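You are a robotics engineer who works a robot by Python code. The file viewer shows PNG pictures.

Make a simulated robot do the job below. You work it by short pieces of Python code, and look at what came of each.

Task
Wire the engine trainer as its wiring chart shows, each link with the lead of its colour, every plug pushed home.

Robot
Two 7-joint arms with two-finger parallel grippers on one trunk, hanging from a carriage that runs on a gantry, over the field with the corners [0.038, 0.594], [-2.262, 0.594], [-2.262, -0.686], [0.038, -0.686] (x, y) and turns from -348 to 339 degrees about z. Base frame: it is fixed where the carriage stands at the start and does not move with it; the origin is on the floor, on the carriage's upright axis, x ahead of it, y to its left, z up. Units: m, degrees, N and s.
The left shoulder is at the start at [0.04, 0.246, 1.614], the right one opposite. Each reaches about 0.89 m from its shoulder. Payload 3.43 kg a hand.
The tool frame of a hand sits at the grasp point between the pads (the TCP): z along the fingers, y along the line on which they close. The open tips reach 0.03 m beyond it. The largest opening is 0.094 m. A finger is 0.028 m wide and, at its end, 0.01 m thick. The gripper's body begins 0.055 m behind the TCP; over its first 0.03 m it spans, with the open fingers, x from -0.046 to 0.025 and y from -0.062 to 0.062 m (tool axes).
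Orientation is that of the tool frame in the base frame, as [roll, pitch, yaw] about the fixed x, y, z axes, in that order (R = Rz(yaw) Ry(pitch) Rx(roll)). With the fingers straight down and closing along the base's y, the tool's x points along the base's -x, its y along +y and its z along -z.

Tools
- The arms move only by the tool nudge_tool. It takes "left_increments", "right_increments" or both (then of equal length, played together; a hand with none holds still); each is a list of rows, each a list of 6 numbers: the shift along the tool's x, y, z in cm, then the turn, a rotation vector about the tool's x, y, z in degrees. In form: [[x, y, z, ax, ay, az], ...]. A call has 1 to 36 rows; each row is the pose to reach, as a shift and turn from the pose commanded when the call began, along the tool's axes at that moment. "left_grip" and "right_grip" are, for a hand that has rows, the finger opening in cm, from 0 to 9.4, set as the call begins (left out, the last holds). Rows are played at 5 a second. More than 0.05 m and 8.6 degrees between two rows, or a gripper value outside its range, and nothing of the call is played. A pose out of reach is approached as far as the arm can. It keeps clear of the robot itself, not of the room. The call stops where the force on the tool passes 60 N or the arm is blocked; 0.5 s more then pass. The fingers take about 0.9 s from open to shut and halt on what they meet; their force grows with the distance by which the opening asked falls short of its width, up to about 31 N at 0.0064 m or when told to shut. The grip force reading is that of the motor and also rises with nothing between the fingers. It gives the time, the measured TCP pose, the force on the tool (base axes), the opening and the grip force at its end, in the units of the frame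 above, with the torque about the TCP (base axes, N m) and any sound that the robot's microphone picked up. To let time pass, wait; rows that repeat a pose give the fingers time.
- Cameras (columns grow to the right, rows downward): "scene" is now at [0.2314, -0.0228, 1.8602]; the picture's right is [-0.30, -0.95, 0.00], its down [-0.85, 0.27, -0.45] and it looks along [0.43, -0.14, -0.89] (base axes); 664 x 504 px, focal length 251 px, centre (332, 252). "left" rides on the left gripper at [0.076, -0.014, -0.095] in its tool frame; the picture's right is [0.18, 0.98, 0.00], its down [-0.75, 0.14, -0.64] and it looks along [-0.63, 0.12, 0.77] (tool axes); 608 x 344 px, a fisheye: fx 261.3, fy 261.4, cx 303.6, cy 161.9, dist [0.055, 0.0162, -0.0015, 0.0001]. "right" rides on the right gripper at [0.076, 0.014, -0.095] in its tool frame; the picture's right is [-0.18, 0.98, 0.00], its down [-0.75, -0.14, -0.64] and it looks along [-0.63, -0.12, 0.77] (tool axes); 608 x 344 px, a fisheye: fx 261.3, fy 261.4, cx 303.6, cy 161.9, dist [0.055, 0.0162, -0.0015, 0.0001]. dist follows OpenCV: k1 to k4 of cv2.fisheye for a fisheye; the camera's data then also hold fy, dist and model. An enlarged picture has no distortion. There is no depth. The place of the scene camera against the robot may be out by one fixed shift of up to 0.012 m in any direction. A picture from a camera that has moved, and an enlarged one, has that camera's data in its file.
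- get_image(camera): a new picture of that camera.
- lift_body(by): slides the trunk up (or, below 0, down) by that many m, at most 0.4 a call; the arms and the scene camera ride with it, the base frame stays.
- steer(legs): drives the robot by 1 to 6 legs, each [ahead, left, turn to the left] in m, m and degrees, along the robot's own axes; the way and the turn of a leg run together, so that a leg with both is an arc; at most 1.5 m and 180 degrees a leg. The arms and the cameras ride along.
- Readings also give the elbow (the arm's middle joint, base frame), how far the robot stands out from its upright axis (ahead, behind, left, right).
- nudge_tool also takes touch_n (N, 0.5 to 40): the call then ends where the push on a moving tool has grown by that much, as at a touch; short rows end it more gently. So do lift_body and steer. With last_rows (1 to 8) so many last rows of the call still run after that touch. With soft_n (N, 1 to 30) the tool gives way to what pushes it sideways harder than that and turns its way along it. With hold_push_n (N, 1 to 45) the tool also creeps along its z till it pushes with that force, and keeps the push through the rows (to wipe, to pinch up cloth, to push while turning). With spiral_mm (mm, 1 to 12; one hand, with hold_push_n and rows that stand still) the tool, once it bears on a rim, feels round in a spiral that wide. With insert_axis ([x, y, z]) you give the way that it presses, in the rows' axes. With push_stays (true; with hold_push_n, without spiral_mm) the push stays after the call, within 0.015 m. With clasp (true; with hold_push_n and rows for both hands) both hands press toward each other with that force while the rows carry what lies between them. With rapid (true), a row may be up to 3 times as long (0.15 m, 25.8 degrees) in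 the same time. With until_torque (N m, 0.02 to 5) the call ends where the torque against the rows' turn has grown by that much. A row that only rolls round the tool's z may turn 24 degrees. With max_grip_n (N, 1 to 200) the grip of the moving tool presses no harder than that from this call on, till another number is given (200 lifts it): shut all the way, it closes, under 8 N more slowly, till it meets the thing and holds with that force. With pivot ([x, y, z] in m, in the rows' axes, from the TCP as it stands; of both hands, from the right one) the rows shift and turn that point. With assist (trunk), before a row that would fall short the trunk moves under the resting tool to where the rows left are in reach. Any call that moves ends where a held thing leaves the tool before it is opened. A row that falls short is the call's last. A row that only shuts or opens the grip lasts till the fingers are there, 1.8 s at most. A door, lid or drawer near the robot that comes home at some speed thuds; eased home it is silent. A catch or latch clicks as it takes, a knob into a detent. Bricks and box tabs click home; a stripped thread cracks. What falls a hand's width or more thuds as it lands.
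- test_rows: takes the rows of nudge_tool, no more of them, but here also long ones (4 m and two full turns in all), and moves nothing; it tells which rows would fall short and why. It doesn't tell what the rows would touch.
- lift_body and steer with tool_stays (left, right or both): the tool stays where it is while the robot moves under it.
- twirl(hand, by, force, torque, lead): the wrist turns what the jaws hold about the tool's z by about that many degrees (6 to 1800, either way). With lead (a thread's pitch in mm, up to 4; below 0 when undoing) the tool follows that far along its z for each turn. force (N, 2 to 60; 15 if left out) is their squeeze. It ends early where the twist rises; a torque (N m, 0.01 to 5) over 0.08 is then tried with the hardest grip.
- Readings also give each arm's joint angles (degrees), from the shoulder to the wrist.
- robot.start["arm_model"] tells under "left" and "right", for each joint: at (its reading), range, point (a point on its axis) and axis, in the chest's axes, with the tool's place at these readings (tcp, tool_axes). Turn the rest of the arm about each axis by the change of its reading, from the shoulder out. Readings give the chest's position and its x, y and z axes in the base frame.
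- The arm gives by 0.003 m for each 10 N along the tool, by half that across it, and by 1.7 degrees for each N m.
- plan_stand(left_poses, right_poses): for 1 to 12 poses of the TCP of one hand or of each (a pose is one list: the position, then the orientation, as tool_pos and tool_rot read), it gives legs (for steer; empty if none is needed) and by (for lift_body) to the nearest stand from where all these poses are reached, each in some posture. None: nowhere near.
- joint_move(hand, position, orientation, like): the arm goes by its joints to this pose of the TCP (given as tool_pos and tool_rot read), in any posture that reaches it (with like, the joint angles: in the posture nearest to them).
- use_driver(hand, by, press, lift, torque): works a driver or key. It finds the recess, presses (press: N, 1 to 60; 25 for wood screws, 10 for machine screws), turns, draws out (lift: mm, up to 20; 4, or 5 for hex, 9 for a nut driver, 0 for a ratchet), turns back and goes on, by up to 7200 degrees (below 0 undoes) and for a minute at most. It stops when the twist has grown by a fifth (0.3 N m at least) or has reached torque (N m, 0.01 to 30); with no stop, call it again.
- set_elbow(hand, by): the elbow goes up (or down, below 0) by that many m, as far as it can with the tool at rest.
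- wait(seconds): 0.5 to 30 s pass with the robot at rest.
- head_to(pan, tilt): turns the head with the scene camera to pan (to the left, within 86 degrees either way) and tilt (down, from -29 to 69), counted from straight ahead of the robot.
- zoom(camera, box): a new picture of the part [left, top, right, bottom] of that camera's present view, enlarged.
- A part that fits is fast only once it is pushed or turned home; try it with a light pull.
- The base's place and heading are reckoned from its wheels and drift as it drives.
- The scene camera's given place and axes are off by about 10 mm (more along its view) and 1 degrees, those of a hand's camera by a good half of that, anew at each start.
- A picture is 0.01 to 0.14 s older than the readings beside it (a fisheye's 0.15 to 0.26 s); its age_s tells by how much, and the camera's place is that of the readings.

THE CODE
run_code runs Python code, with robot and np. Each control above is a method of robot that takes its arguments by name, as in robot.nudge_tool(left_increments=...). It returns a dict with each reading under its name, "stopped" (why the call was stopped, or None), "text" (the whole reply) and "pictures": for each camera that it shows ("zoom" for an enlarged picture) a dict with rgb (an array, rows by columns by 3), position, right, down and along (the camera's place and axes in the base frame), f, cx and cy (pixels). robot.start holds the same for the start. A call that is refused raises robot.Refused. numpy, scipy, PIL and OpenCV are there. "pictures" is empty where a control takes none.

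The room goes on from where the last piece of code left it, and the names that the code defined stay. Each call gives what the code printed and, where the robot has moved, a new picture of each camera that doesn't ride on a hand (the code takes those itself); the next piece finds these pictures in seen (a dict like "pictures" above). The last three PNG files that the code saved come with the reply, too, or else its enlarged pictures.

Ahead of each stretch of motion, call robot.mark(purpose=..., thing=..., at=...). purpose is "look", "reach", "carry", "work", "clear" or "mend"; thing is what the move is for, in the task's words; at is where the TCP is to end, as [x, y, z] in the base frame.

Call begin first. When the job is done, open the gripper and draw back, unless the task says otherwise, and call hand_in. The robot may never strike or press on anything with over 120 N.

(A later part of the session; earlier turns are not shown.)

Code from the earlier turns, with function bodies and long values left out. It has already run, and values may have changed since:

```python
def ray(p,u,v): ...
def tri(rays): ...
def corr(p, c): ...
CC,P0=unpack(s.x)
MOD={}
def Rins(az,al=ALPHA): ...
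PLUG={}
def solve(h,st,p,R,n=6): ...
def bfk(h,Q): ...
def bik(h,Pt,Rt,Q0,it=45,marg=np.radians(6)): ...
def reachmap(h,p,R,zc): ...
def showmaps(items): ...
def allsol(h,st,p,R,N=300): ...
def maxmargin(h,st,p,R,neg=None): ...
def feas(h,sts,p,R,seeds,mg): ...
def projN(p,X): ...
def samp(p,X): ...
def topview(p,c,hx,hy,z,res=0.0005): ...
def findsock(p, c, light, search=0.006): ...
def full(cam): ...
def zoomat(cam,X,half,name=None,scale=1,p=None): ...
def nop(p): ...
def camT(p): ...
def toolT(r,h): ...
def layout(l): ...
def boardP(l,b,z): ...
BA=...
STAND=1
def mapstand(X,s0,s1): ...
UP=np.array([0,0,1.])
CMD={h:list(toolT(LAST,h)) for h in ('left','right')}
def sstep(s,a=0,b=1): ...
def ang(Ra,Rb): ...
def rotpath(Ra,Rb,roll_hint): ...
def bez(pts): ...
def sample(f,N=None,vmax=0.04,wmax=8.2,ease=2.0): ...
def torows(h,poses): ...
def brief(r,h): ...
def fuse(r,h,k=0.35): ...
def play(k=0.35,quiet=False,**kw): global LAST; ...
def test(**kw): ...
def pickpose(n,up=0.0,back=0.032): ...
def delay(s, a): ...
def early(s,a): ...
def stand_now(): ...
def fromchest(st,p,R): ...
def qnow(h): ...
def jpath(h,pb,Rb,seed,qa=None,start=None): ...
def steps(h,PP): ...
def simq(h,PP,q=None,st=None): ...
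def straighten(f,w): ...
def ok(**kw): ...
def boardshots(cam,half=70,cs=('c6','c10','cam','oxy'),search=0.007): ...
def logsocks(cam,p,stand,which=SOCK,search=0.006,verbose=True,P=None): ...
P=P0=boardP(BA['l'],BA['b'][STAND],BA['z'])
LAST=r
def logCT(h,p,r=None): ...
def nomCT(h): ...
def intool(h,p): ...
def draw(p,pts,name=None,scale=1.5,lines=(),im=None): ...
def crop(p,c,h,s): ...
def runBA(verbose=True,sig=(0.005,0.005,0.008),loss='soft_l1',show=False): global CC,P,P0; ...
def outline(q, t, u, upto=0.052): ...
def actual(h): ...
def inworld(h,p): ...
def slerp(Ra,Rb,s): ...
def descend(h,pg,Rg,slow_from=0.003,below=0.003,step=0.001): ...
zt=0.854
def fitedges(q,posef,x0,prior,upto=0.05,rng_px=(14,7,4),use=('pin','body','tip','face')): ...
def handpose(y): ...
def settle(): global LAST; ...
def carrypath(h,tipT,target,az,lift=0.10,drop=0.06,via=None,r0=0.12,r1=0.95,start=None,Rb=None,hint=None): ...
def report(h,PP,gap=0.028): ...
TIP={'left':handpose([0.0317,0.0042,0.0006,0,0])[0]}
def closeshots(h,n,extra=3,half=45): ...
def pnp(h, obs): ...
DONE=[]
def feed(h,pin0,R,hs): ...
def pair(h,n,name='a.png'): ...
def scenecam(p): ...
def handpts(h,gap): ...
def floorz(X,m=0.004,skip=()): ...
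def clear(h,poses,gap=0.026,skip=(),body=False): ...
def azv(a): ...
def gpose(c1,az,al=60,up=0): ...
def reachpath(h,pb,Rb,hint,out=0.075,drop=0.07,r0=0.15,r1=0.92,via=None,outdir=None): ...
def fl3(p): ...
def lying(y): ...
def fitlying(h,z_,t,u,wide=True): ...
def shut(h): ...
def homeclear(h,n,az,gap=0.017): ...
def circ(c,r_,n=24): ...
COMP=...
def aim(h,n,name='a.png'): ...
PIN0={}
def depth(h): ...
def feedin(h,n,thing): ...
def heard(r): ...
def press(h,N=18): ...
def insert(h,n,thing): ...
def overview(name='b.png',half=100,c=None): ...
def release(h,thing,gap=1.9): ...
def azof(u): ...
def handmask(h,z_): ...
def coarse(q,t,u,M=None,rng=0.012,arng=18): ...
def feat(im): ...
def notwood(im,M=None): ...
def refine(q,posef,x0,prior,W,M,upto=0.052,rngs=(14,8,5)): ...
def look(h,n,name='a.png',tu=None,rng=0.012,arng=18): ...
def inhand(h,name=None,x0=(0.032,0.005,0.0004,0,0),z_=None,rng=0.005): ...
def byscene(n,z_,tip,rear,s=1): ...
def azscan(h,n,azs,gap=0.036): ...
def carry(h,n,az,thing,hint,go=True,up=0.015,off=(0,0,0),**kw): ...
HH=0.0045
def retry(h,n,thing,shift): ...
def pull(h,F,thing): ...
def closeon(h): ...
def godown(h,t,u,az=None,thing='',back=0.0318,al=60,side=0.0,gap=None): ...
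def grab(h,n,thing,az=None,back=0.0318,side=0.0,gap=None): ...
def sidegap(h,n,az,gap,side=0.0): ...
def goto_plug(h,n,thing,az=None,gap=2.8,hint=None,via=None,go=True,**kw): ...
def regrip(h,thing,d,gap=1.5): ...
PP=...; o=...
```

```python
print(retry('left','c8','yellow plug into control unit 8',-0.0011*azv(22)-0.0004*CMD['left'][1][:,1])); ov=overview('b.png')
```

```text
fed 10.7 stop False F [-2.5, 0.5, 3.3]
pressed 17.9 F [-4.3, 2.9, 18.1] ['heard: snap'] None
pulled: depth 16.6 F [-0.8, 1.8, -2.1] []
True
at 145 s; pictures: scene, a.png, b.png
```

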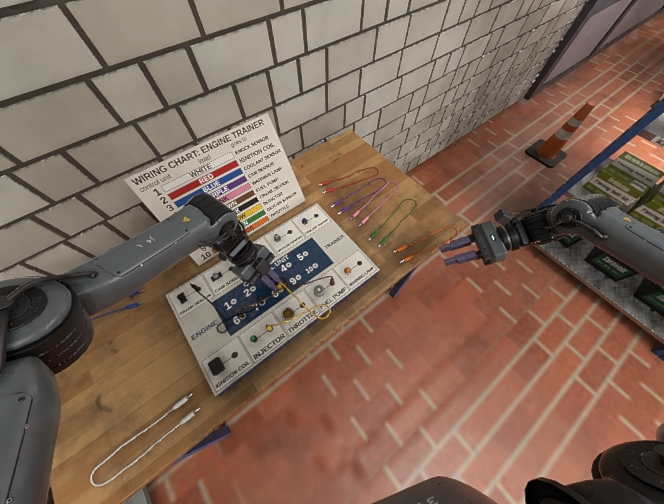

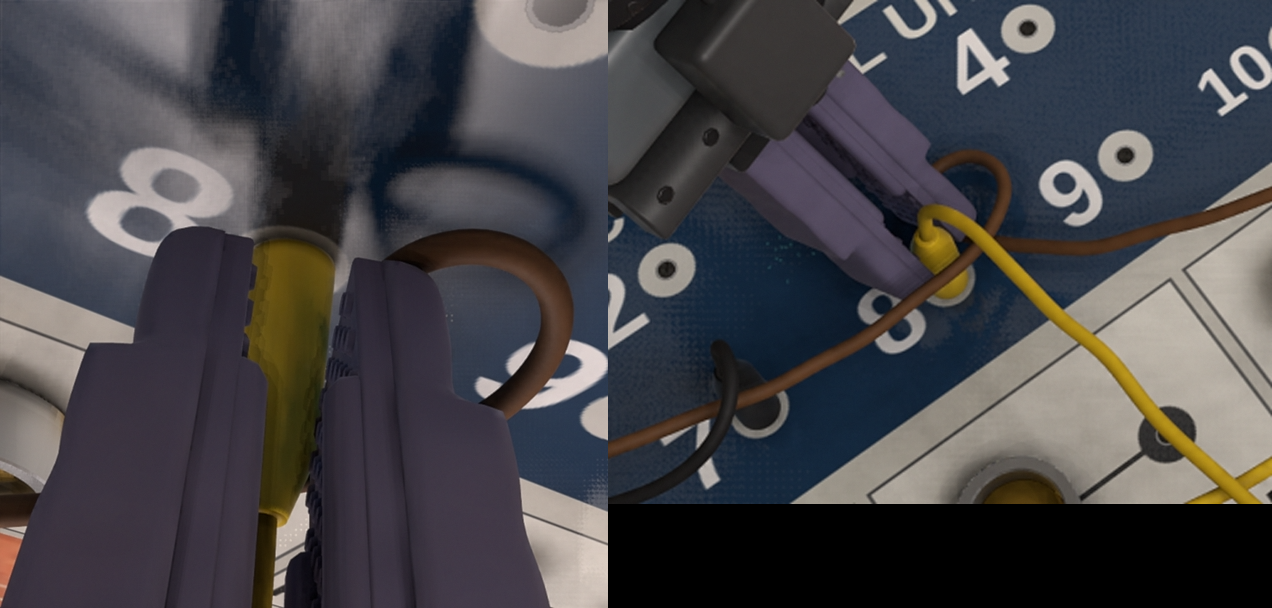

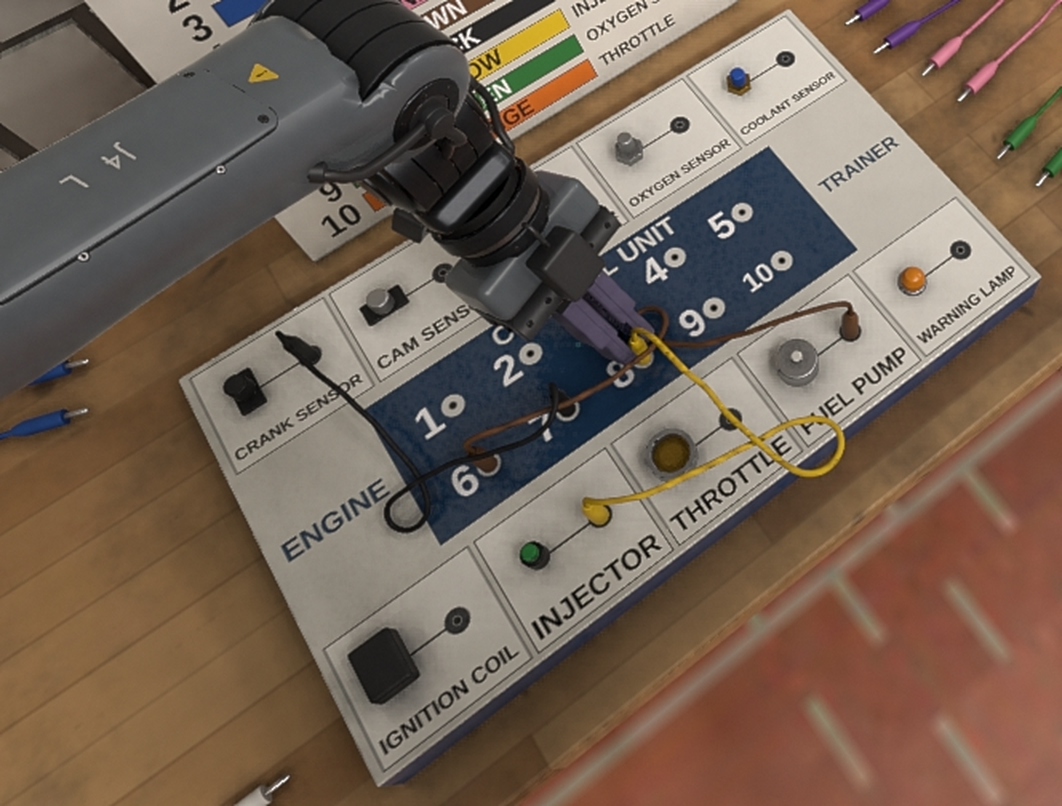

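```python
st=stand_now()
for az in (-120,-135,-150,-165,-180):
    Q=allsol('left',st,*gpose(np.array([0.41,-0.22]),az),N=80); m=MOD['left']
    if len(Q): mg=np.minimum(Q-np.degrees(m['lo']),np.degrees(m['hi'])-Q).min(1); print(az,Q[np.argmax(mg)].round(),mg.max().round())
    else: print(az,None)
TIP['left']=handpose([0.0325,HH,0,0,0])[0]
print('knock',[(az,float(homeclear('left','knock',az)[0])) for az in range(50,181,10)])
print('c1',[(az,float(homeclear('left','c1',az)[0])) for az in range(0,181,15)])
q0=corr(z1_:=nop(robot.start['pictures']['scene']),CC['scene'])
zc_=zoomat('scene',np.array([0.8,-0.6,1.0]),120,'a.png',1.5)
```

```text
-120 [  6.  66. -33.  83. -76.  38. 163.] 8.0
-135 [  56.   66. -100.   80.  -65.   52.  160.] 12.0
-150 [  65.   55. -111.   72.  -78.   53.  143.] 6.0
-165 [  78.   43. -135.   70.  -73.   60.  137.] 11.0
-180 [  78.   33. -139.   66.  -81.   58.  124.] 3.0
knock [(50, 0.7), (60, 1.2), (70, 3.9), (80, 4.0), (90, 5.4), (100, 4.0), (110, 3.9), (120, 1.2), (130, 0.7), (140, 2.9), (150, 4.4), (160, 9.7), (170, 12.3), (180, 13.4)]
c1 [(0, 31.2), (15, 27.7), (30, 25.5), (45, 30.6), (60, 27.6), (75, 25.5), (90, 21.5), (105, 19.4), (120, 14.1), (135, 5.9), (150, -1.0), (165, 1.2), (180, 4.7)]
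at 145 s; pictures: a.png
```

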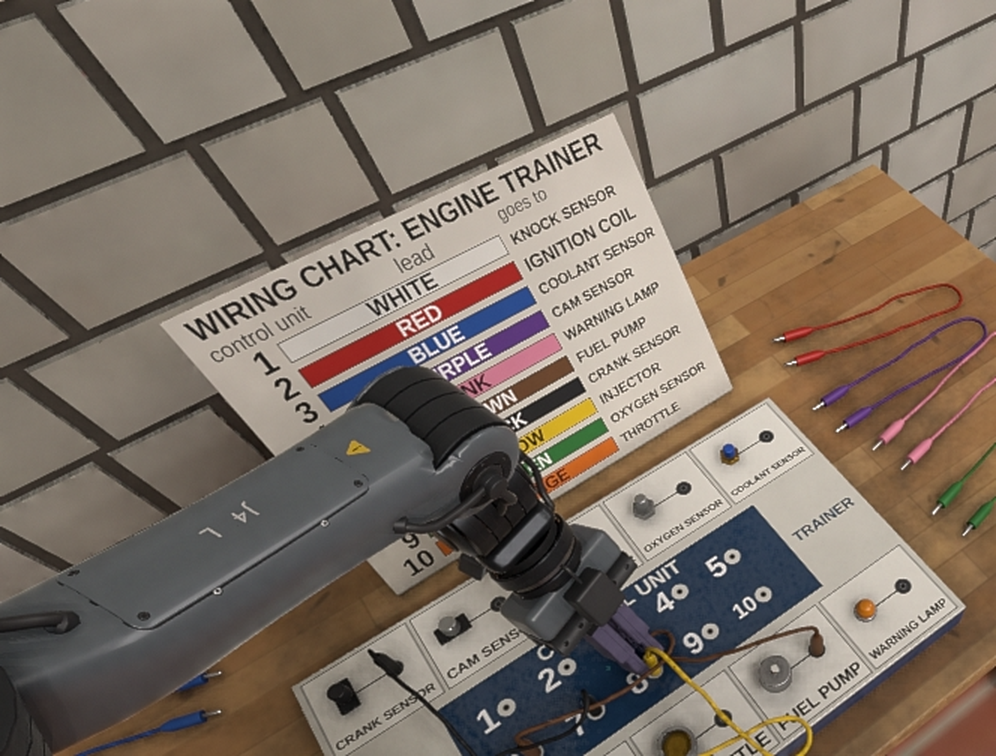

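```python
q0=corr(robot.start['pictures']['scene'],CC['scene']); q1=corr(zc_,CC['scene'])
for a,b in (((371,170),(161,323)),((461.5,147.8),(613,114))): print(tri([ray(q0,*a),ray(q1,b[0]/1.5,b[1]/1.5)]))
release('left','yellow plug in control unit 8',1.6)
goto_plug('left','white2','white lead, first plug',gap=2.6,hint=120,outdir=0.55*azv(22)+0.83*UP,via=[[0.52,-0.40,1.05]])
ov=overview('b.png')
```

```text
(array([ 0.90430025, -0.40298188,  1.11191736]), [np.float64(0.0006378938498040398), np.float64(0.0006378938498040191)])
(array([ 0.90761065, -0.82223656,  1.1130078 ]), [np.float64(0.00016452759552921926), np.float64(0.00016452759552968766)])
released 0.0158 [-1.0, -1.5, 0.1] []
roll 127
21 (np.float64(0.0352), np.float64(8.14)) clear [20, 47, 68, 79, 86, 92, 82, 100, 66, 82, 91, 100, 96, 91, 86, 79, 101, 98, 80, 56, 46]
[[  96.   46. -114.   97.  -48.   30.  -29.    0.]
 [  97.   85. -124.  118.  -31.   25.  -97.    0.]
 [  87.   95. -141.  108.   -7.   39. -147.    0.]] maxerr 0.0
in reach True
t 151.0 stop None left pos [0.4258, -0.1933, 0.922] F [0.4, -0.5, -0.1] gap 0.0259 0.1 q [74, 94, -131, 108, -4, 39, -146] chest z 1.3368
  > left joints allow a turn about the tool's z of: [20.0, -320.0]
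  off mm [-1.4  1.5 -0.3] deg 0.37
white2 [ 0.4255 -0.2456  0.855 ] az -89.2 moved [-2.   0.2  2.3] score 1.0 fit 0.52 38
at 151 s; pictures: scene, a.png, b.png
```

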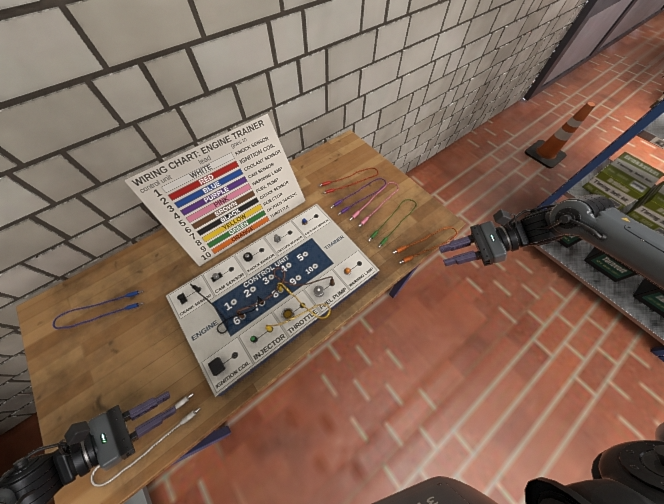

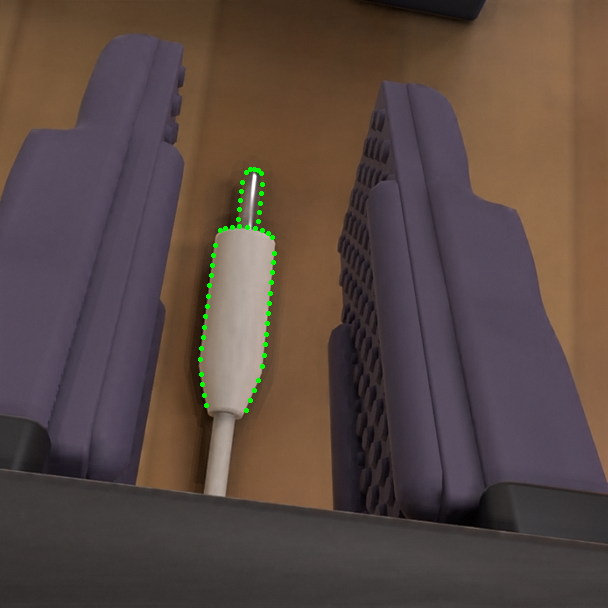

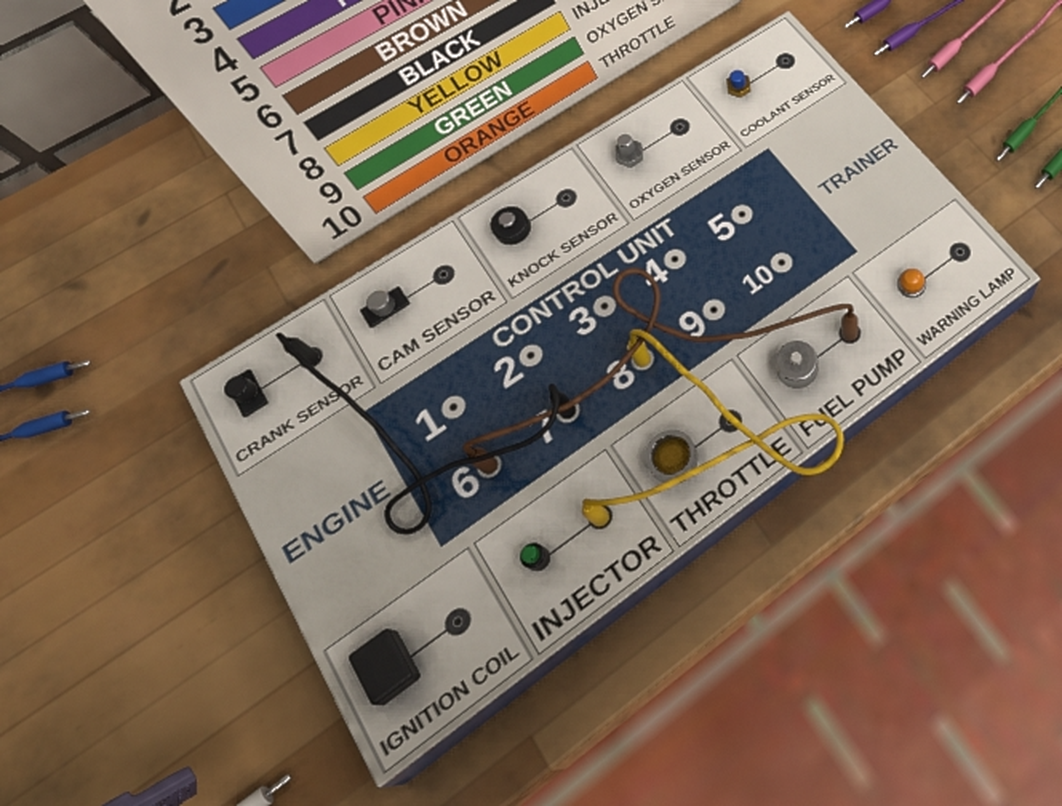

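```python
def floorz(X,m=0.004,skip=()):
    b=BA['b'][STAND]; c,s=np.cos(b[2]),np.sin(b[2]); x0=X[:,0]-b[0]; y0=X[:,1]-b[1]; x=c*x0+s*y0; y=-s*x0+c*y0; z=np.full(len(X),0.849)
    z[x<-0.24]=0
    on=(x>-0.182-m)&(x<0.138+m)&(np.abs(y)<0.269+m); z[on]=BA['z']
    for n,(r_,h_) in COMP.items(): k=np.hypot(X[:,0]-P[n][0],X[:,1]-P[n][1]-0.046)<r_+m*0.5; z[k]=BA['z']+h_
    for n in DONE:
        if n not in skip: k=np.hypot(X[:,0]-P[n][0],X[:,1]-P[n][1])<0.006+m; z[k]=BA['z']+0.045
    ch=(x>0.186)&(y<0.175)&(y>-0.28); z[ch]=np.maximum(z[ch],0.849+np.minimum(0.28,(x[ch]-0.186)*1.8))
    z[x>0.42]=2
    return z
def spiral(h,n,thing):
    p0,R0=CMD[h]; robot.mark(purpose='work',thing=thing,at=fl3(PIN0[h]-UP*0.016))
    r=play(**{h:[(p0,R0)]*3},hold_push_n=18,spiral_mm=2.5,insert_axis=[float(a) for a in R0.T@(-UP)],k=1.0); print('depth',round(depth(h),1))
    return bool(heard(r)),r[h+'_wrist_force'][2]
if grab('left','white2','white lead, first plug',back=0.0322,gap=2.2):
    print(carry('left','c1',18,'white lead, first plug to control unit 1',-110,lift=0.16,drop=0.11,via=[[0.62,-0.16,0.99],[0.68,-0.32,1.02]],r0=0.15,r1=0.92)); ov=overview('c.png',100,[0.52,-0.33,0.87])
```

```text
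body clear 14
corner z 0.8502 touched True [-0.6, 0.2, -0.1]
gap 0.0097 31.1
in hand [32.1  4.5 -0.2] score 1.75
home clear (np.float64(26.1), 'crank plug')
roll -123
23 (np.float64(0.0341), np.float64(8.02)) clear [9, 35, 66, 91, 110, 123, 132, 139, 144, 149, 154, 158, 136, 122, 121, 119, 116, 111, 103, 90, 66, 42, 33]
[[  85.   87. -106.   98.  -47.   42. -115.    0.]
 [  91.   51. -102.   75.  -77.   37.  -58.    0.]
 [  84.   25. -108.   59.  -79.   35.  -19.    0.]] maxerr 0.0
in reach True
t 161.4 stop None left pos [0.5804, -0.4344, 0.9562] F [-0.1, -0.1, -0.2] gap 0.0096 30.7 q [88, 25, -116, 63, -71, 40, -14] chest z 1.337
  > left joints allow a turn about the tool's z of: [180.0, -190.0]
  off mm [-1.3  0.7  0.8] deg 0.28
in hand [32.2  4.5  0.2] score 1.31
seen ['c1', 'c2', 'knock', 'c3', 'c4', 'c9', 'ign'] pose fix [-0.9  0.6  0.6] [ 0.15 -0.11 -0.05] 0.58 tip-socket [-1.   0.3 15.7]
True
at 163 s; pictures: scene, b.png, a.png, c.png
```

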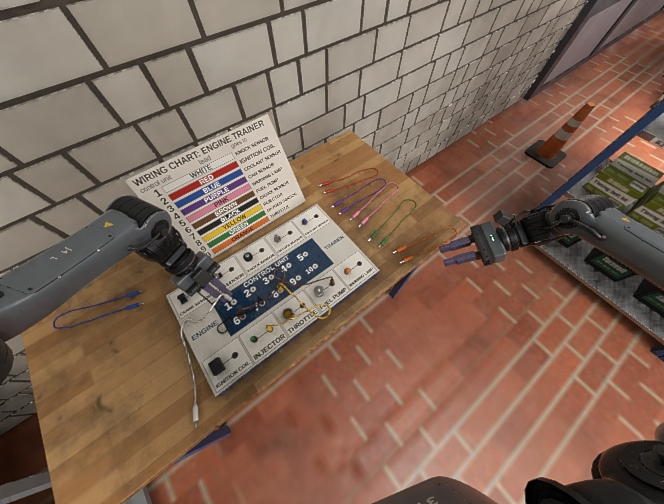

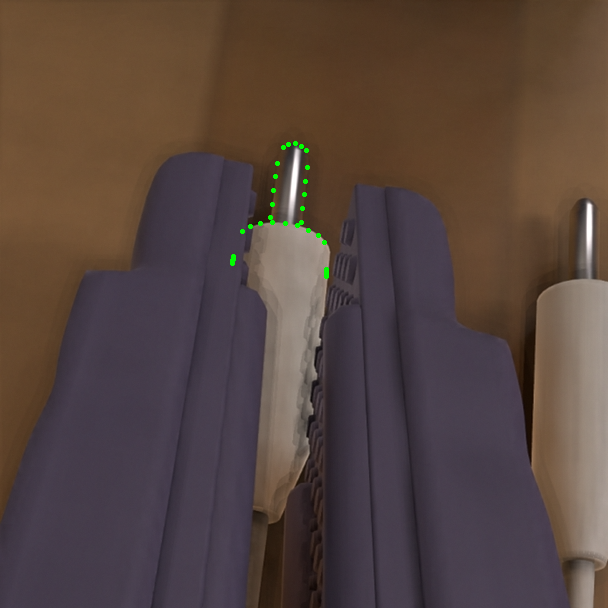

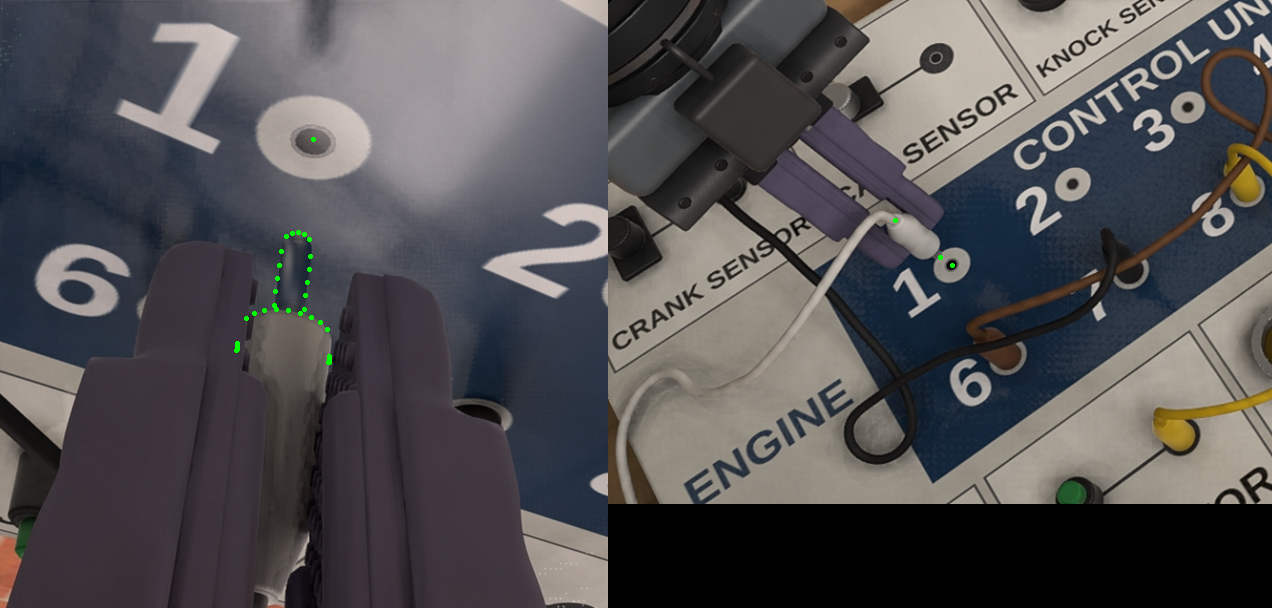

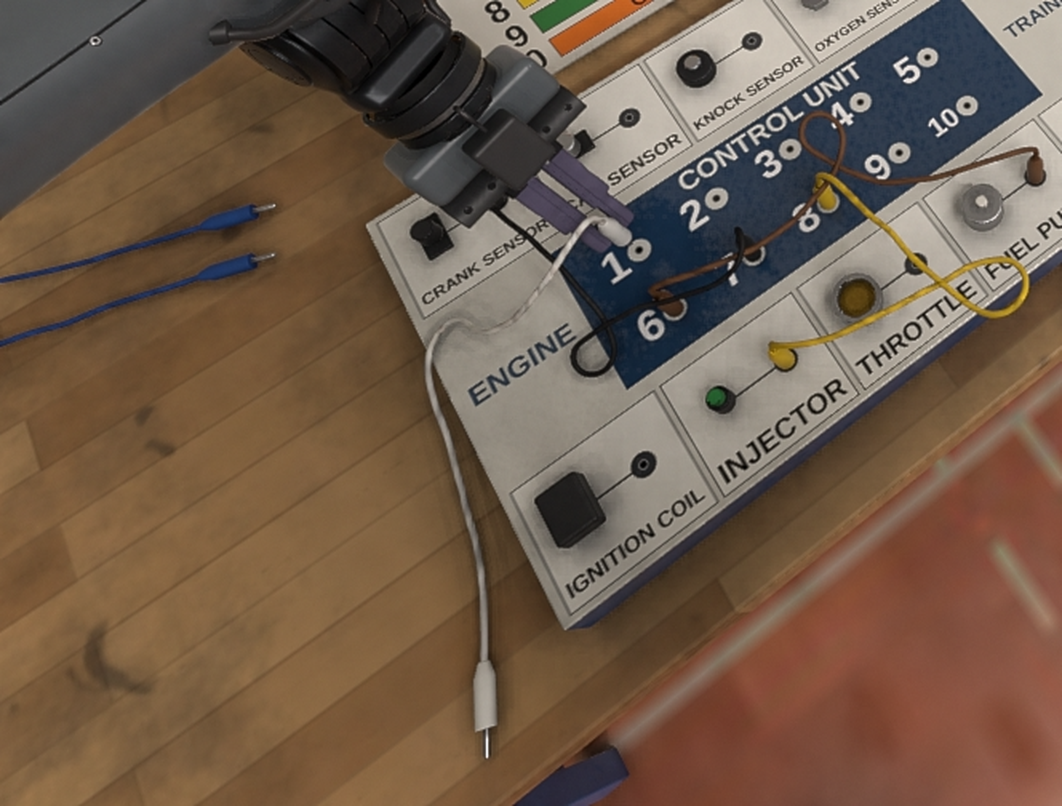

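```python
def insert(h,n,thing):
    if feedin(h,n,thing): snap,F=press(h)
    elif depth(h)>-2.5: snap,F=spiral(h,n,thing)
    else: print('STOPPED HIGH'); pair(h,n); return False
    if not snap: print('NO SNAP'); pair(h,n); return False
    good=pull(h,F,thing); pair(h,n)
    if good: DONE.append(n)
    return good
print(insert('left','c1','white plug into control unit 1'))
zB=zoomat('scene',np.array([0.39,-0.23,zt]),35,'b.png',1)
```

```text
fed 0.9 stop True F [-0.1, 0.4, 1.8]
t 169.0 stop stopped in row 3 (left hand): it sank and bears again, or is held from two sides; the commanded pose is now the measured one left pos [0.5819, -0.4357, 0.9233] F [1.5, 0.5, 0.2] gap 0.0096 31.1 q [84, 20, -120, 54, -71, 45, -19] chest z 1.3367
  > left_mean force: [-0.98, 0.98, 7.25]
  > right_mean force: [-0.03, 0.05, -0.1]
  > left joints allow a turn about the tool's z of: [180.0, -200.0]
  > the left tool went since the first touch: [-0.0002, 0.0007, -0.016]
  > heard: snap
  > stopped in row 3 (left hand): it sank and bears again, or is held from two sides; the commanded pose is now the measured one
  off mm [ -0.9  -0.5 -15.8] deg 2.3
depth 16.7
pulled: depth 16.6 F [3.0, 0.1, -3.8] []
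True
at 170 s; pictures: scene, a.png, b.png
```

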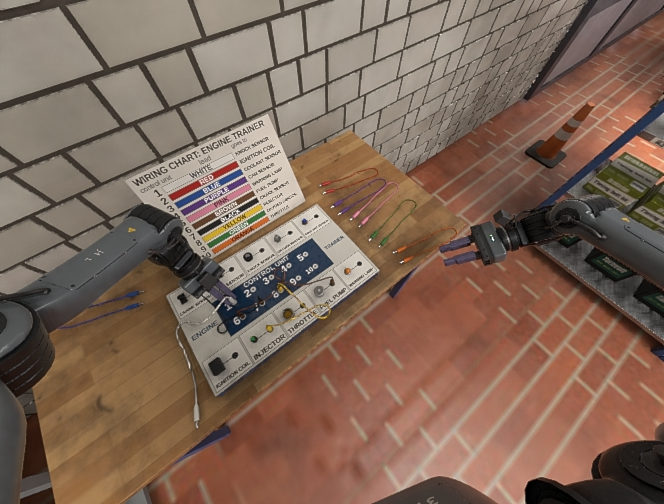

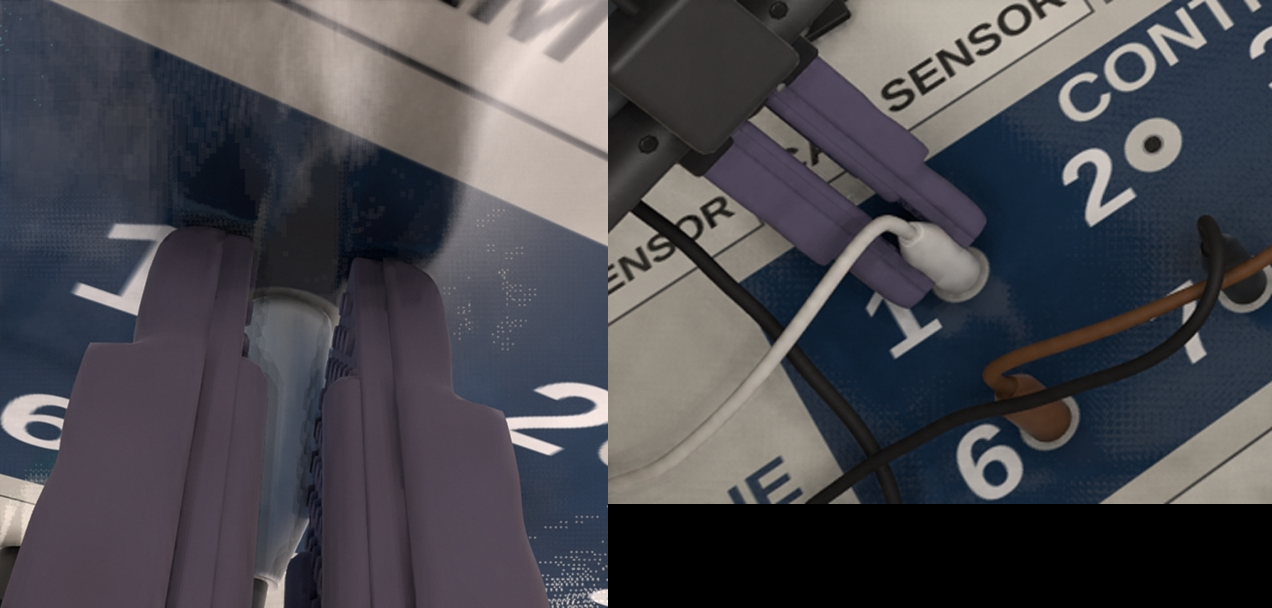

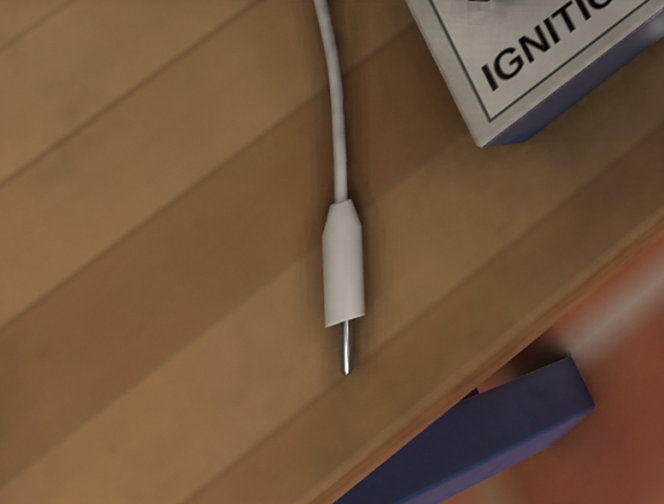

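```python
byscene('white1',zB,(347,375),(341,201)); t,u=PLUG['white1']; print('pivot',t-0.036*u)
st=stand_now(); m=MOD['left']
for az in (160,170,175,180,185,190):
    out=[]
    for up in (0,0.045):
        Q=allsol('left',st,*gpose(t-0.036*u+0.004*azv(az),az,60,up),N=80)
        if len(Q): mg=np.minimum(Q-np.degrees(m['lo']),np.degrees(m['hi'])-Q).min(1); out.append((Q[np.argmax(mg)].round().astype(int).tolist(),int(mg.max())))
        else: out.append(None)
    print(az,sidegap('left','white1',az,0.032),out)
```

```text
white1 [ 0.3524 -0.2203  0.855 ] az 158.3 len 0.052
pivot [ 0.38580572 -0.23364811  0.855     ]
160 -25.1 [([79, -13, 135, 77, 74, 52, -142], 9), ([88, -15, 138, 88, 67, 56, -150], 8)]
170 -13.1 [([80, -6, 139, 75, 77, 52, -135], 6), ([87, 35, -140, 84, -80, 51, 131], 4)]
175 -6.2 [([81, 33, -141, 76, -73, 55, 132], 5), ([86, -5, 139, 84, 78, 53, -136], 6)]
180 1.3 [([80, 1, 142, 74, 80, 51, -129], 3), ([87, 40, -140, 85, -74, 55, 138], 7)]
185 8.0 [([77, 40, -132, 75, -76, 53, 136], 8), ([85, 44, -135, 85, -76, 54, 140], 8)]
190 15.2 [([72, 45, -122, 74, -81, 49, 135], 3), ([88, 5, 143, 84, 80, 51, -129], 3)]
at 170 s; pictures: none, as the robot has not moved
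```

```python
t,u=PLUG['white1']; az=184; pb,Rb=gpose(t-0.036*u+0.004*azv(az),az,60,0.045)
f,ph=reachpath('left',pb,Rb,-160,via=[[0.48,-0.30,1.02]]); PP=sample(f); pg,Rg=gpose(t-0.036*u+0.004*azv(az),az,60,-0.003)
o=report('left',PP+[(pb-UP*0.025,Rb),(pg,Rg)],0.032)
if o:
    release('left','white plug in control unit 1',1.8)
    goto_plug('left','white1','white lead, second plug',az=184,gap=3.2,hint=-160,via=[[0.48,-0.30,1.02]])
```

```text
27 (np.float64(0.0298), np.float64(8.17)) clear [9, 35, 53, 61, 67, 71, 74, 76, 79, 81, 83, 85, 84, 82, 80, 77, 81, 80, 72, 82, 97, 89, 74, 56, 46, 21, -2]
[[  96.   27. -130.   64.  -82.   59.   34.    0.]
 [  96.   42. -132.   85.  -82.   56.  107.    0.]
 [  77.   39. -134.   75.  -75.   53.  135.    0.]] maxerr 0.0
in reach True
released 0.018 [0.9, 0.4, -0.1] []
roll -170
25 (np.float64(0.0298), np.float64(8.18)) clear [9, 35, 53, 61, 67, 71, 75, 76, 80, 81, 83, 85, 84, 82, 80, 77, 81, 80, 72, 82, 97, 89, 74, 56, 46]
[[  95.   26. -129.   61.  -82.   58.   26.    0.]
 [  97.   39. -132.   81.  -82.   58.   91.    0.]
 [  84.   44. -132.   84.  -79.   52.  138.    0.]] maxerr 0.0
in reach True
t 176.6 stop None left pos [0.3988, -0.2313, 0.9235] F [0.2, 0.2, -0.2] gap 0.0317 0.0 q [85, 44, -135, 84, -76, 54, 139] chest z 1.3379
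  > left joints allow a turn about the tool's z of: [310.0, -30.0]
  off mm [-1.9  1.3  1.2] deg 0.41
white1 [ 0.351  -0.2208  0.855 ] az 158.8 moved [-1.3 -0.5 -0. ] score 0.99 fit 0.31 38
at 177 s; pictures: scene, a.png
```

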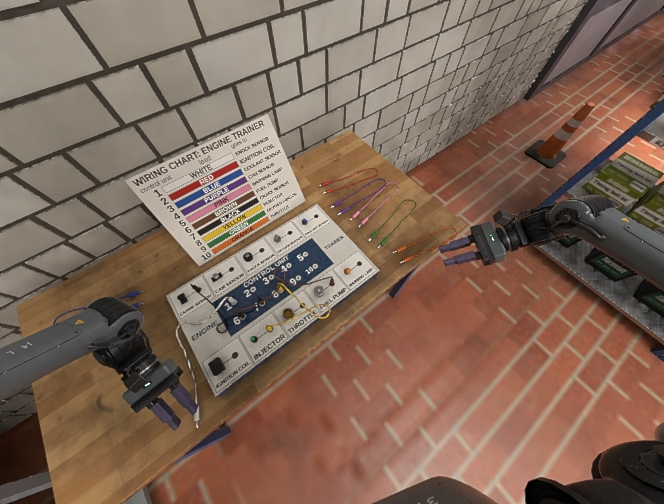

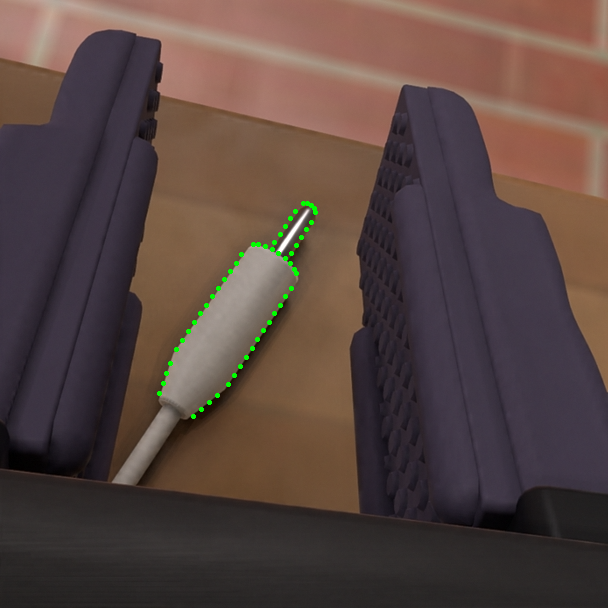

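```python
if grab('left','white1','white lead, second plug',az=184,back=0.0315):
    print(carry('left','knock',162,'white lead, second plug to the knock sensor',20,lift=0.17,drop=0.12,via=[[0.58,-0.33,1.04],[0.66,-0.48,1.02]],r0=0.12,r1=0.9)); ov=overview('c.png')
```

```text
body clear 14
corner z 0.8498 touched True [-0.1, -0.2, 0.0]
gap 0.0099 31.0
in hand [34.2  4.5 -0. ] score 1.7
home clear (np.float64(11.3), 'knock')
roll 29
20 (np.float64(0.0346), np.float64(8.1)) clear [10, 27, 59, 88, 116, 96, 110, 121, 132, 140, 145, 149, 150, 145, 130, 112, 83, 69, 44, 35]
[[ 102.   39. -133.   82.  -81.   56.  139.    0.]
 [ 107.   30. -120.   88.  -60.   14.  158.    0.]
 [  95.   11. -126.   81.  -48.  -19.  164.    0.]] maxerr 0.0
in reach True
t 186.8 stop None left pos [0.6344, -0.58, 0.9578] F [0.3, -0.1, 0.6] gap 0.0098 31.3 q [87, 15, -113, 80, -54, -27, 155] chest z 1.3436
  > left joints allow a turn about the tool's z of: [350.0, -200.0]
  off mm [-0.2  2.9  0.3] deg 0.66
in hand [34.4  4.5  0.2] score 1.15
seen ['knock', 'cam', 'oxy', 'cool'] pose fix [-0.   0.7 -0.2] [-0.06  0.   -0.05] 0.18 tip-socket [ 0.5  2.4 14.9]
True
at 188 s; pictures: scene, b.png, a.png, c.png
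```

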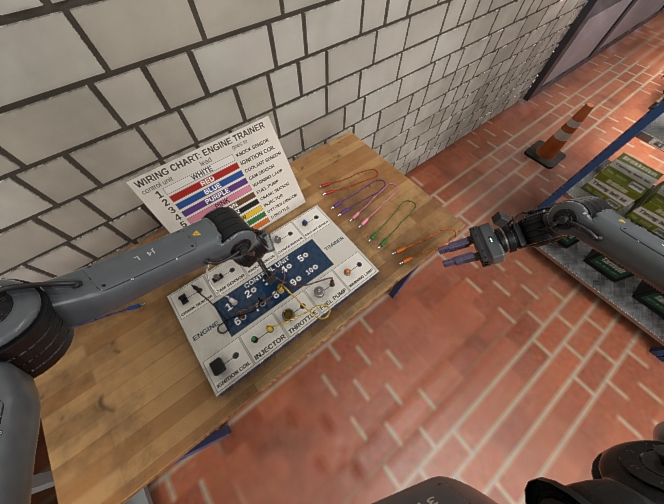

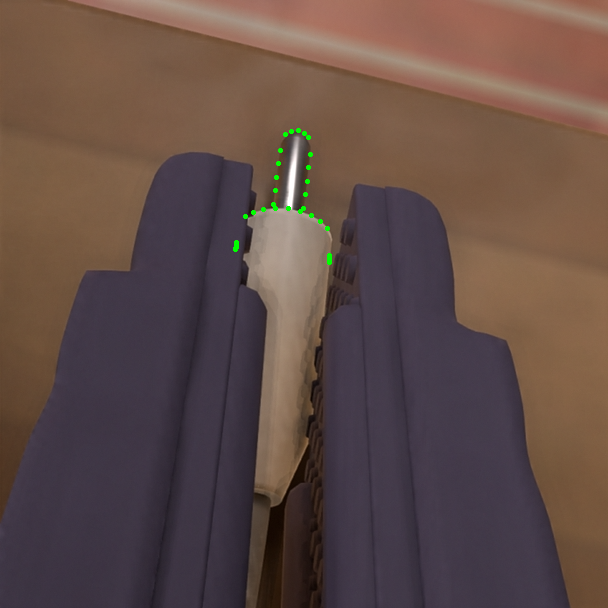

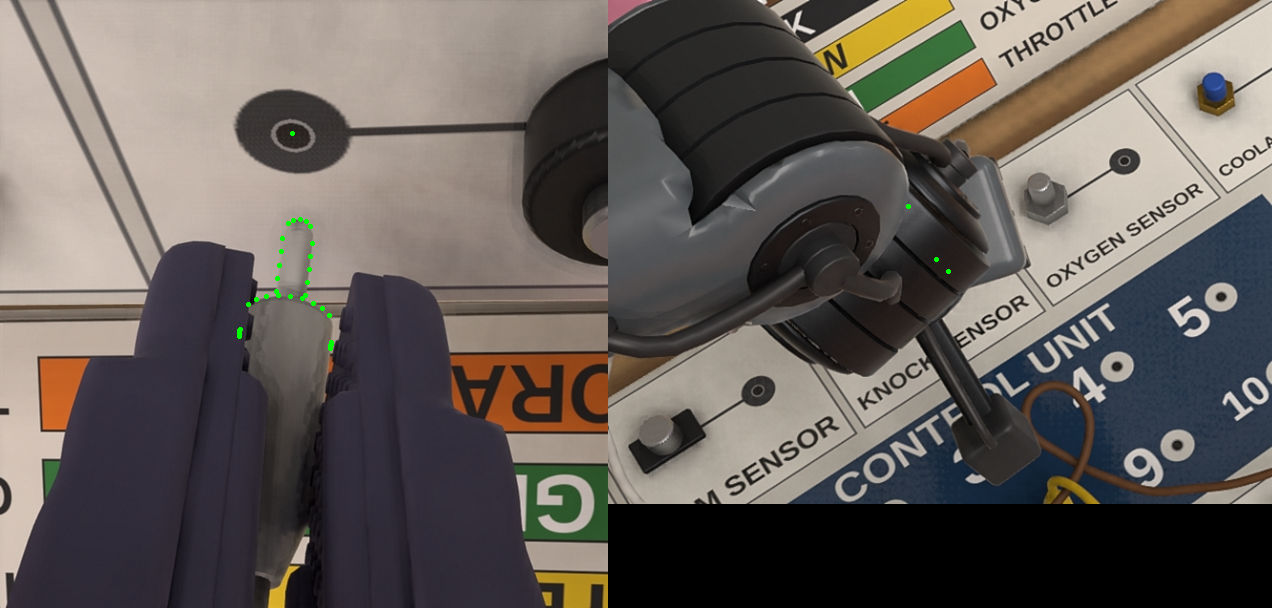

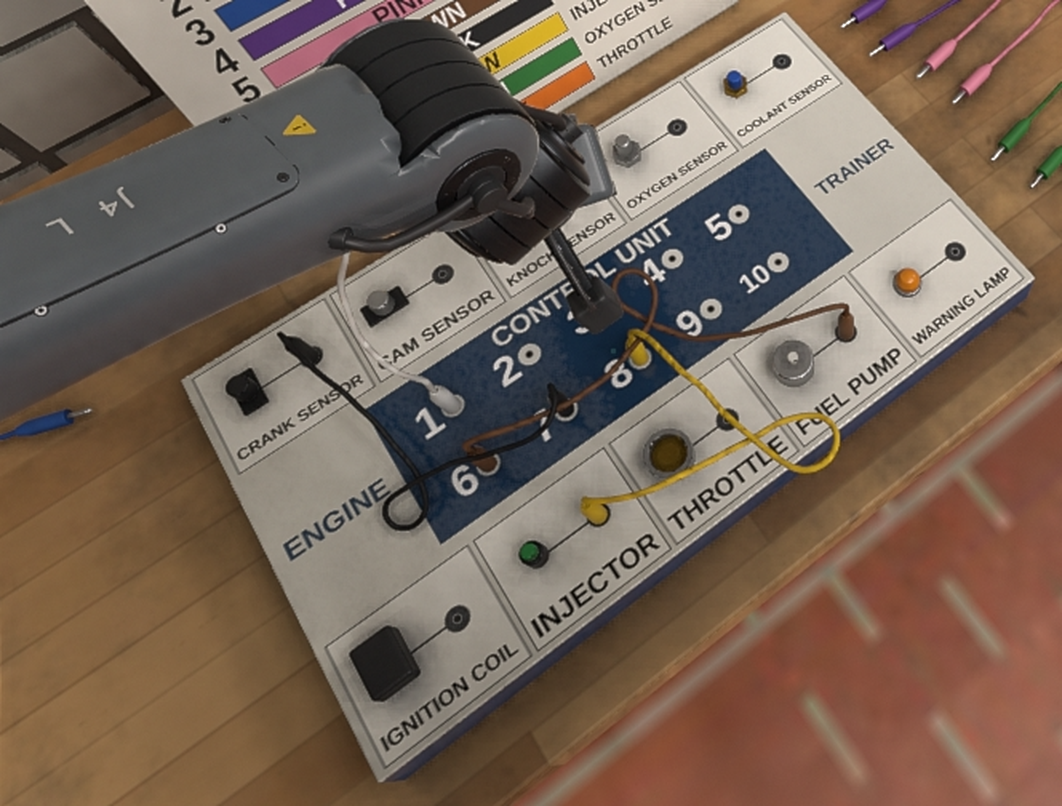

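```python
print(insert('left','knock','white plug into the knock sensor'))
```

```text
fed 5.8 stop False F [-0.1, 1.0, 2.0]
pressed 16.9 F [-7.4, 4.0, 19.0] ['heard: snap'] None
pulled: depth 16.7 F [0.8, -3.5, -3.5] []
True
at 192 s; pictures: scene, a.png
```

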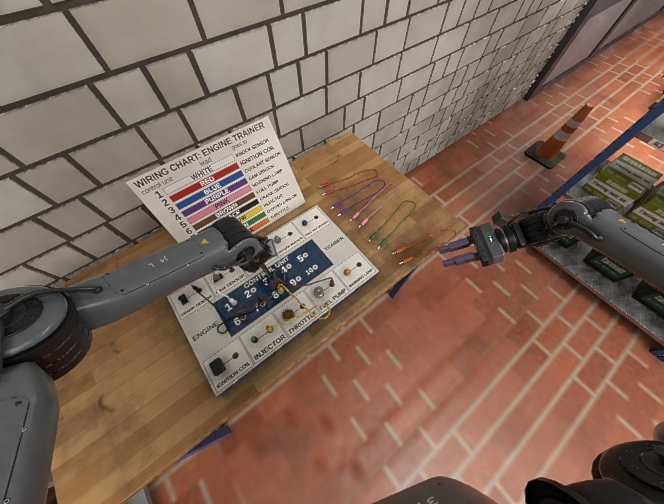

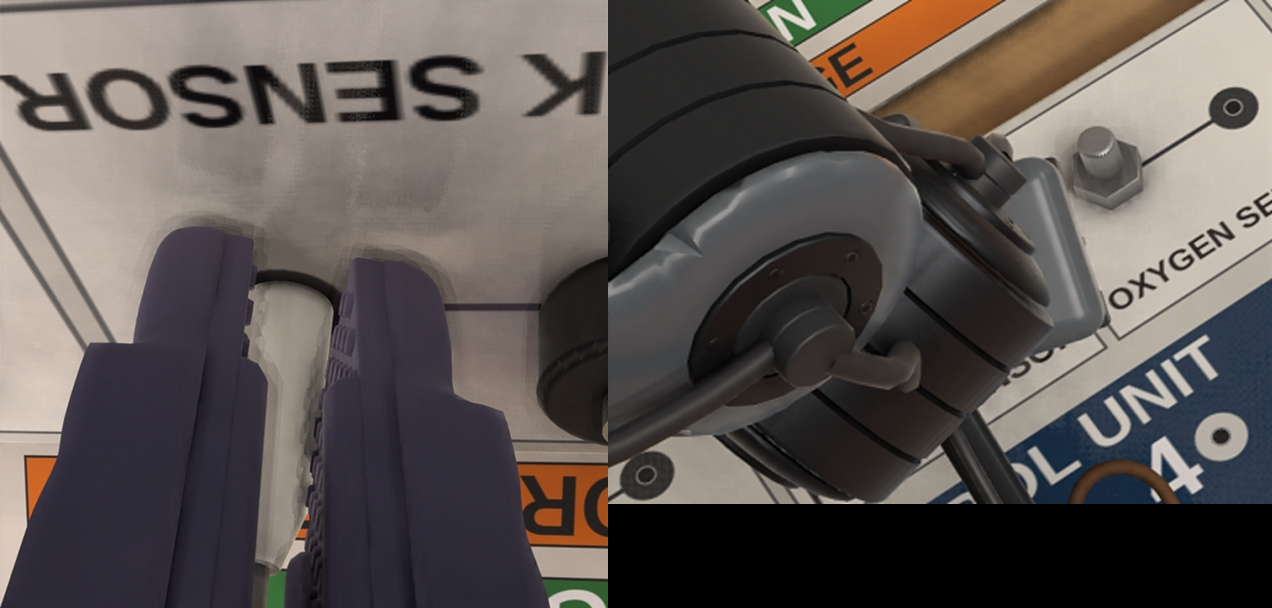

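```python
def best(h,st,p,R,sel=None,N=60):
    Q=allsol(h,st,p,R,N=N); m=MOD[h]
    if sel is not None and len(Q): Q=Q[sel(Q)]
    if not len(Q): return None
    mg=np.minimum(Q-np.degrees(m['lo']),np.degrees(m['hi'])-Q); mg[:,3]=np.minimum(mg[:,3],Q[:,3]-20); mg=mg.min(1); return Q[np.argmax(mg)].round().astype(int).tolist(),int(mg.max())
st=stand_now(); print(st); t,u=PLUG['blue1']; print(t,azof(u),PLUG['blue2'])
for zc in (1.24,1.18,1.12):
    for az in (-109,-100,-90,-84):
        print(zc,az,best('left',st[:3]+(zc,),*gpose(t-0.036*u+0.004*azv(az),az),sel=lambda Q:Q[:,6]<0))
for hd in (-35,-45):
  for zc in (1.34,1.26):
    for az in (-109,-95):
        print('turned',hd,zc,az,best('left',(0.031,-0.40,hd,zc),*gpose(t-0.036*u+0.004*azv(az),az),sel=lambda Q:Q[:,6]<0))
```

```text
(0.0282, -0.4393, np.float64(-20.437355335360973), 1.3434)
[ 0.74196969 -0.22544845  0.85272505] -108.97313740027917 (array([ 0.77978426, -0.23857365,  0.85272505]), array([-0.33780078, -0.94121763,  0.        ]))
1.24 -109 None
1.24 -100 None
1.24 -90 ([69, 51, -112, 31, -3, 79, -122], 10)
1.24 -84 ([70, 57, -115, 42, 9, 69, -109], 21)
1.18 -109 None
1.18 -100 ([75, 47, -119, 23, 3, 93, -117], 3)
1.18 -90 ([82, 58, -121, 45, 0, 75, -116], 24)
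1.18 -84 ([79, 63, -107, 51, -26, 66, -133], 30)
1.12 -109 None
1.12 -100 ([90, 53, -128, 37, -8, 89, -123], 17)
1.12 -90 ([92, 60, -117, 48, -34, 74, -139], 27)
1.12 -84 ([92, 66, -115, 58, -27, 65, -129], 31)
turned -35 1.34 -109 None
turned -35 1.34 -95 None
turned -35 1.26 -109 None
turned -35 1.26 -95 ([58, 72, -102, 47, -3, 74, -127], 26)
turned -45 1.34 -109 None
turned -45 1.34 -95 ([20, 67, -68, 29, 0, 81, -132], 9)
turned -45 1.26 -109 ([43, 75, -94, 35, 0, 91, -134], 14)
turned -45 1.26 -95 ([0, 83, -46, 53, 0, 74, -128], 32)
at 192 s; pictures: none, as the robot has not moved
```

```python
release('left','white plug in the knock sensor',1.8)
DZ=0.14; az=-89
pb,Rb=gpose(t-0.036*u+0.004*azv(az),az,60,0.047+DZ)
fL,ph=reachpath('left',pb,Rb,250,drop=0.0,out=0.09,via=[[0.66,-0.40,1.08]],r0=0.12,r1=0.99); PL=sample(fL,N=36,ease=1.5); print(ph); o1=report('left',PL,0.028)
fuse(LAST,'right',0.6)
pa2,Ra2=CMD['right']; Rb2=Rins(215); pb2=np.array([0.33,-0.80,1.14]); fr2,ph2,_=rotpath(Ra2,Rb2,200); print(ph2)
PR_=sample(lambda s:(pa2+(pb2-pa2)*sstep(s),fr2(s)),N=36,ease=1.5); o2=report('right',PR_,0.028); print(ok(left=PL,right=PR_))
```

```text
released 0.0178 [-0.6, 0.1, -0.1] []
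235.03934423741276
36 (np.float64(0.0353), np.float64(7.25)) clear [13, 44, 57, 67, 76, 83, 89, 95, 100, 105, 110, 114, 117, 121, 124, 113, 116, 133, 99, 94, 96, 130, 142, 142, 143, 143, 166, 170, 184, 185, 185, 185, 186, 187, 188, 188]
[[ 107.   44. -128.  108.  -31.  -13.   68.    0.]
 [ 117.   64. -145.   93.  -12.   27.  -38.    0.]
 [  87.   60. -132.   48.   20.   73.  -97.    0.]] maxerr 0.0
in reach True
196.91859608552764
36 (np.float64(0.0097), np.float64(5.76)) clear [979, 977, 976, 976, 977, 978, 289, 271, 255, 253, 252, 252, 251, 251, 199, 203, 208, 212, 217, 221, 225, 229, 233, 222, 227, 231, 236, 240, 244, 247, 250, 253, 255, 257, 258, 258]
[[ -7.  87. -10. 109. -45.  31. -72.   0.]
 [ 19.  73. -12. 127. -70.   7.  16.   0.]
 [ 49.  67. -35. 133. -82.  -1.  92.   0.]] maxerr 0.0
in reach True
True
at 193 s; pictures: scene
```

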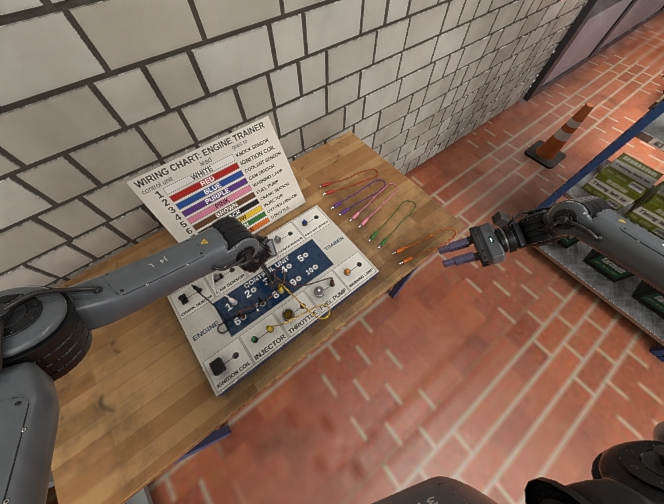

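```python
pb2=np.array([0.37,-0.83,1.13]); PR_=sample(lambda s:(pa2+(pb2-pa2)*sstep(s),fr2(s)),N=36,ease=1.5)
def lift(by,**kw):
    global LAST
    r=robot.lift_body(by=by,**kw); LAST=r
    for h in CMD:
        if kw.get('tool_stays') not in (h,'both'): CMD[h][0]=CMD[h][0]+UP*by
        e=toolT(r,h)[0]-CMD[h][0]; print(h,'off',(e*1e3).round(1)); fuse(r,h,0.6 if np.linalg.norm(e)<0.004 else 1)
    print('stop',r['stopped'],'chest',r['chest position'][2],heard(r)); return r
if ok(left=PL,right=PR_):
    robot.mark(purpose='reach',thing='blue lead, first plug',at=fl3(pb-UP*DZ))
    r=play(left=PL,right=PR_,left_grip=2.8,right_grip=3.2,k=0.75)
    if not r['stopped']:
        lift(-DZ); settle(); look('left','blue1')
```

```text
t 201.0 stop None left pos [0.7535, -0.1773, 1.066] F [-0.5, -0.4, 0.5] gap 0.0278 0.0 q [88, 61, -125, 50, -4, 73, -116] chest z 1.3441
  > left joints allow a turn about the tool's z of: [120.0, -340.0]
  > right joints allow a turn about the tool's z of: [80.0, -260.0]
  off mm [ 0.1 -0.9  1.7] deg 0.51
t 201.0 stop None right pos [0.3706, -0.8297, 1.1285] F [0.1, -0.5, -0.9] gap 0.0317 0.0 q [62, 68, -53, 122, -75, 0, 85] chest z 1.3441
  > left joints allow a turn about the tool's z of: [120.0, -340.0]
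  > right joints allow a turn about the tool's z of: [80.0, -260.0]
  off mm [ 0.6  0.3 -1.5] deg 0.1
left off [-0.2  0.5  0.6]
right off [ 0.5 -0.5  0.1]
stop None chest 1.2049 []
blue1 [ 0.7383 -0.2249  0.855 ] az -110.1 moved [-3.6  0.5  2.3] score 1.0 fit 1.76 38
at 204 s; pictures: scene, a.png
```

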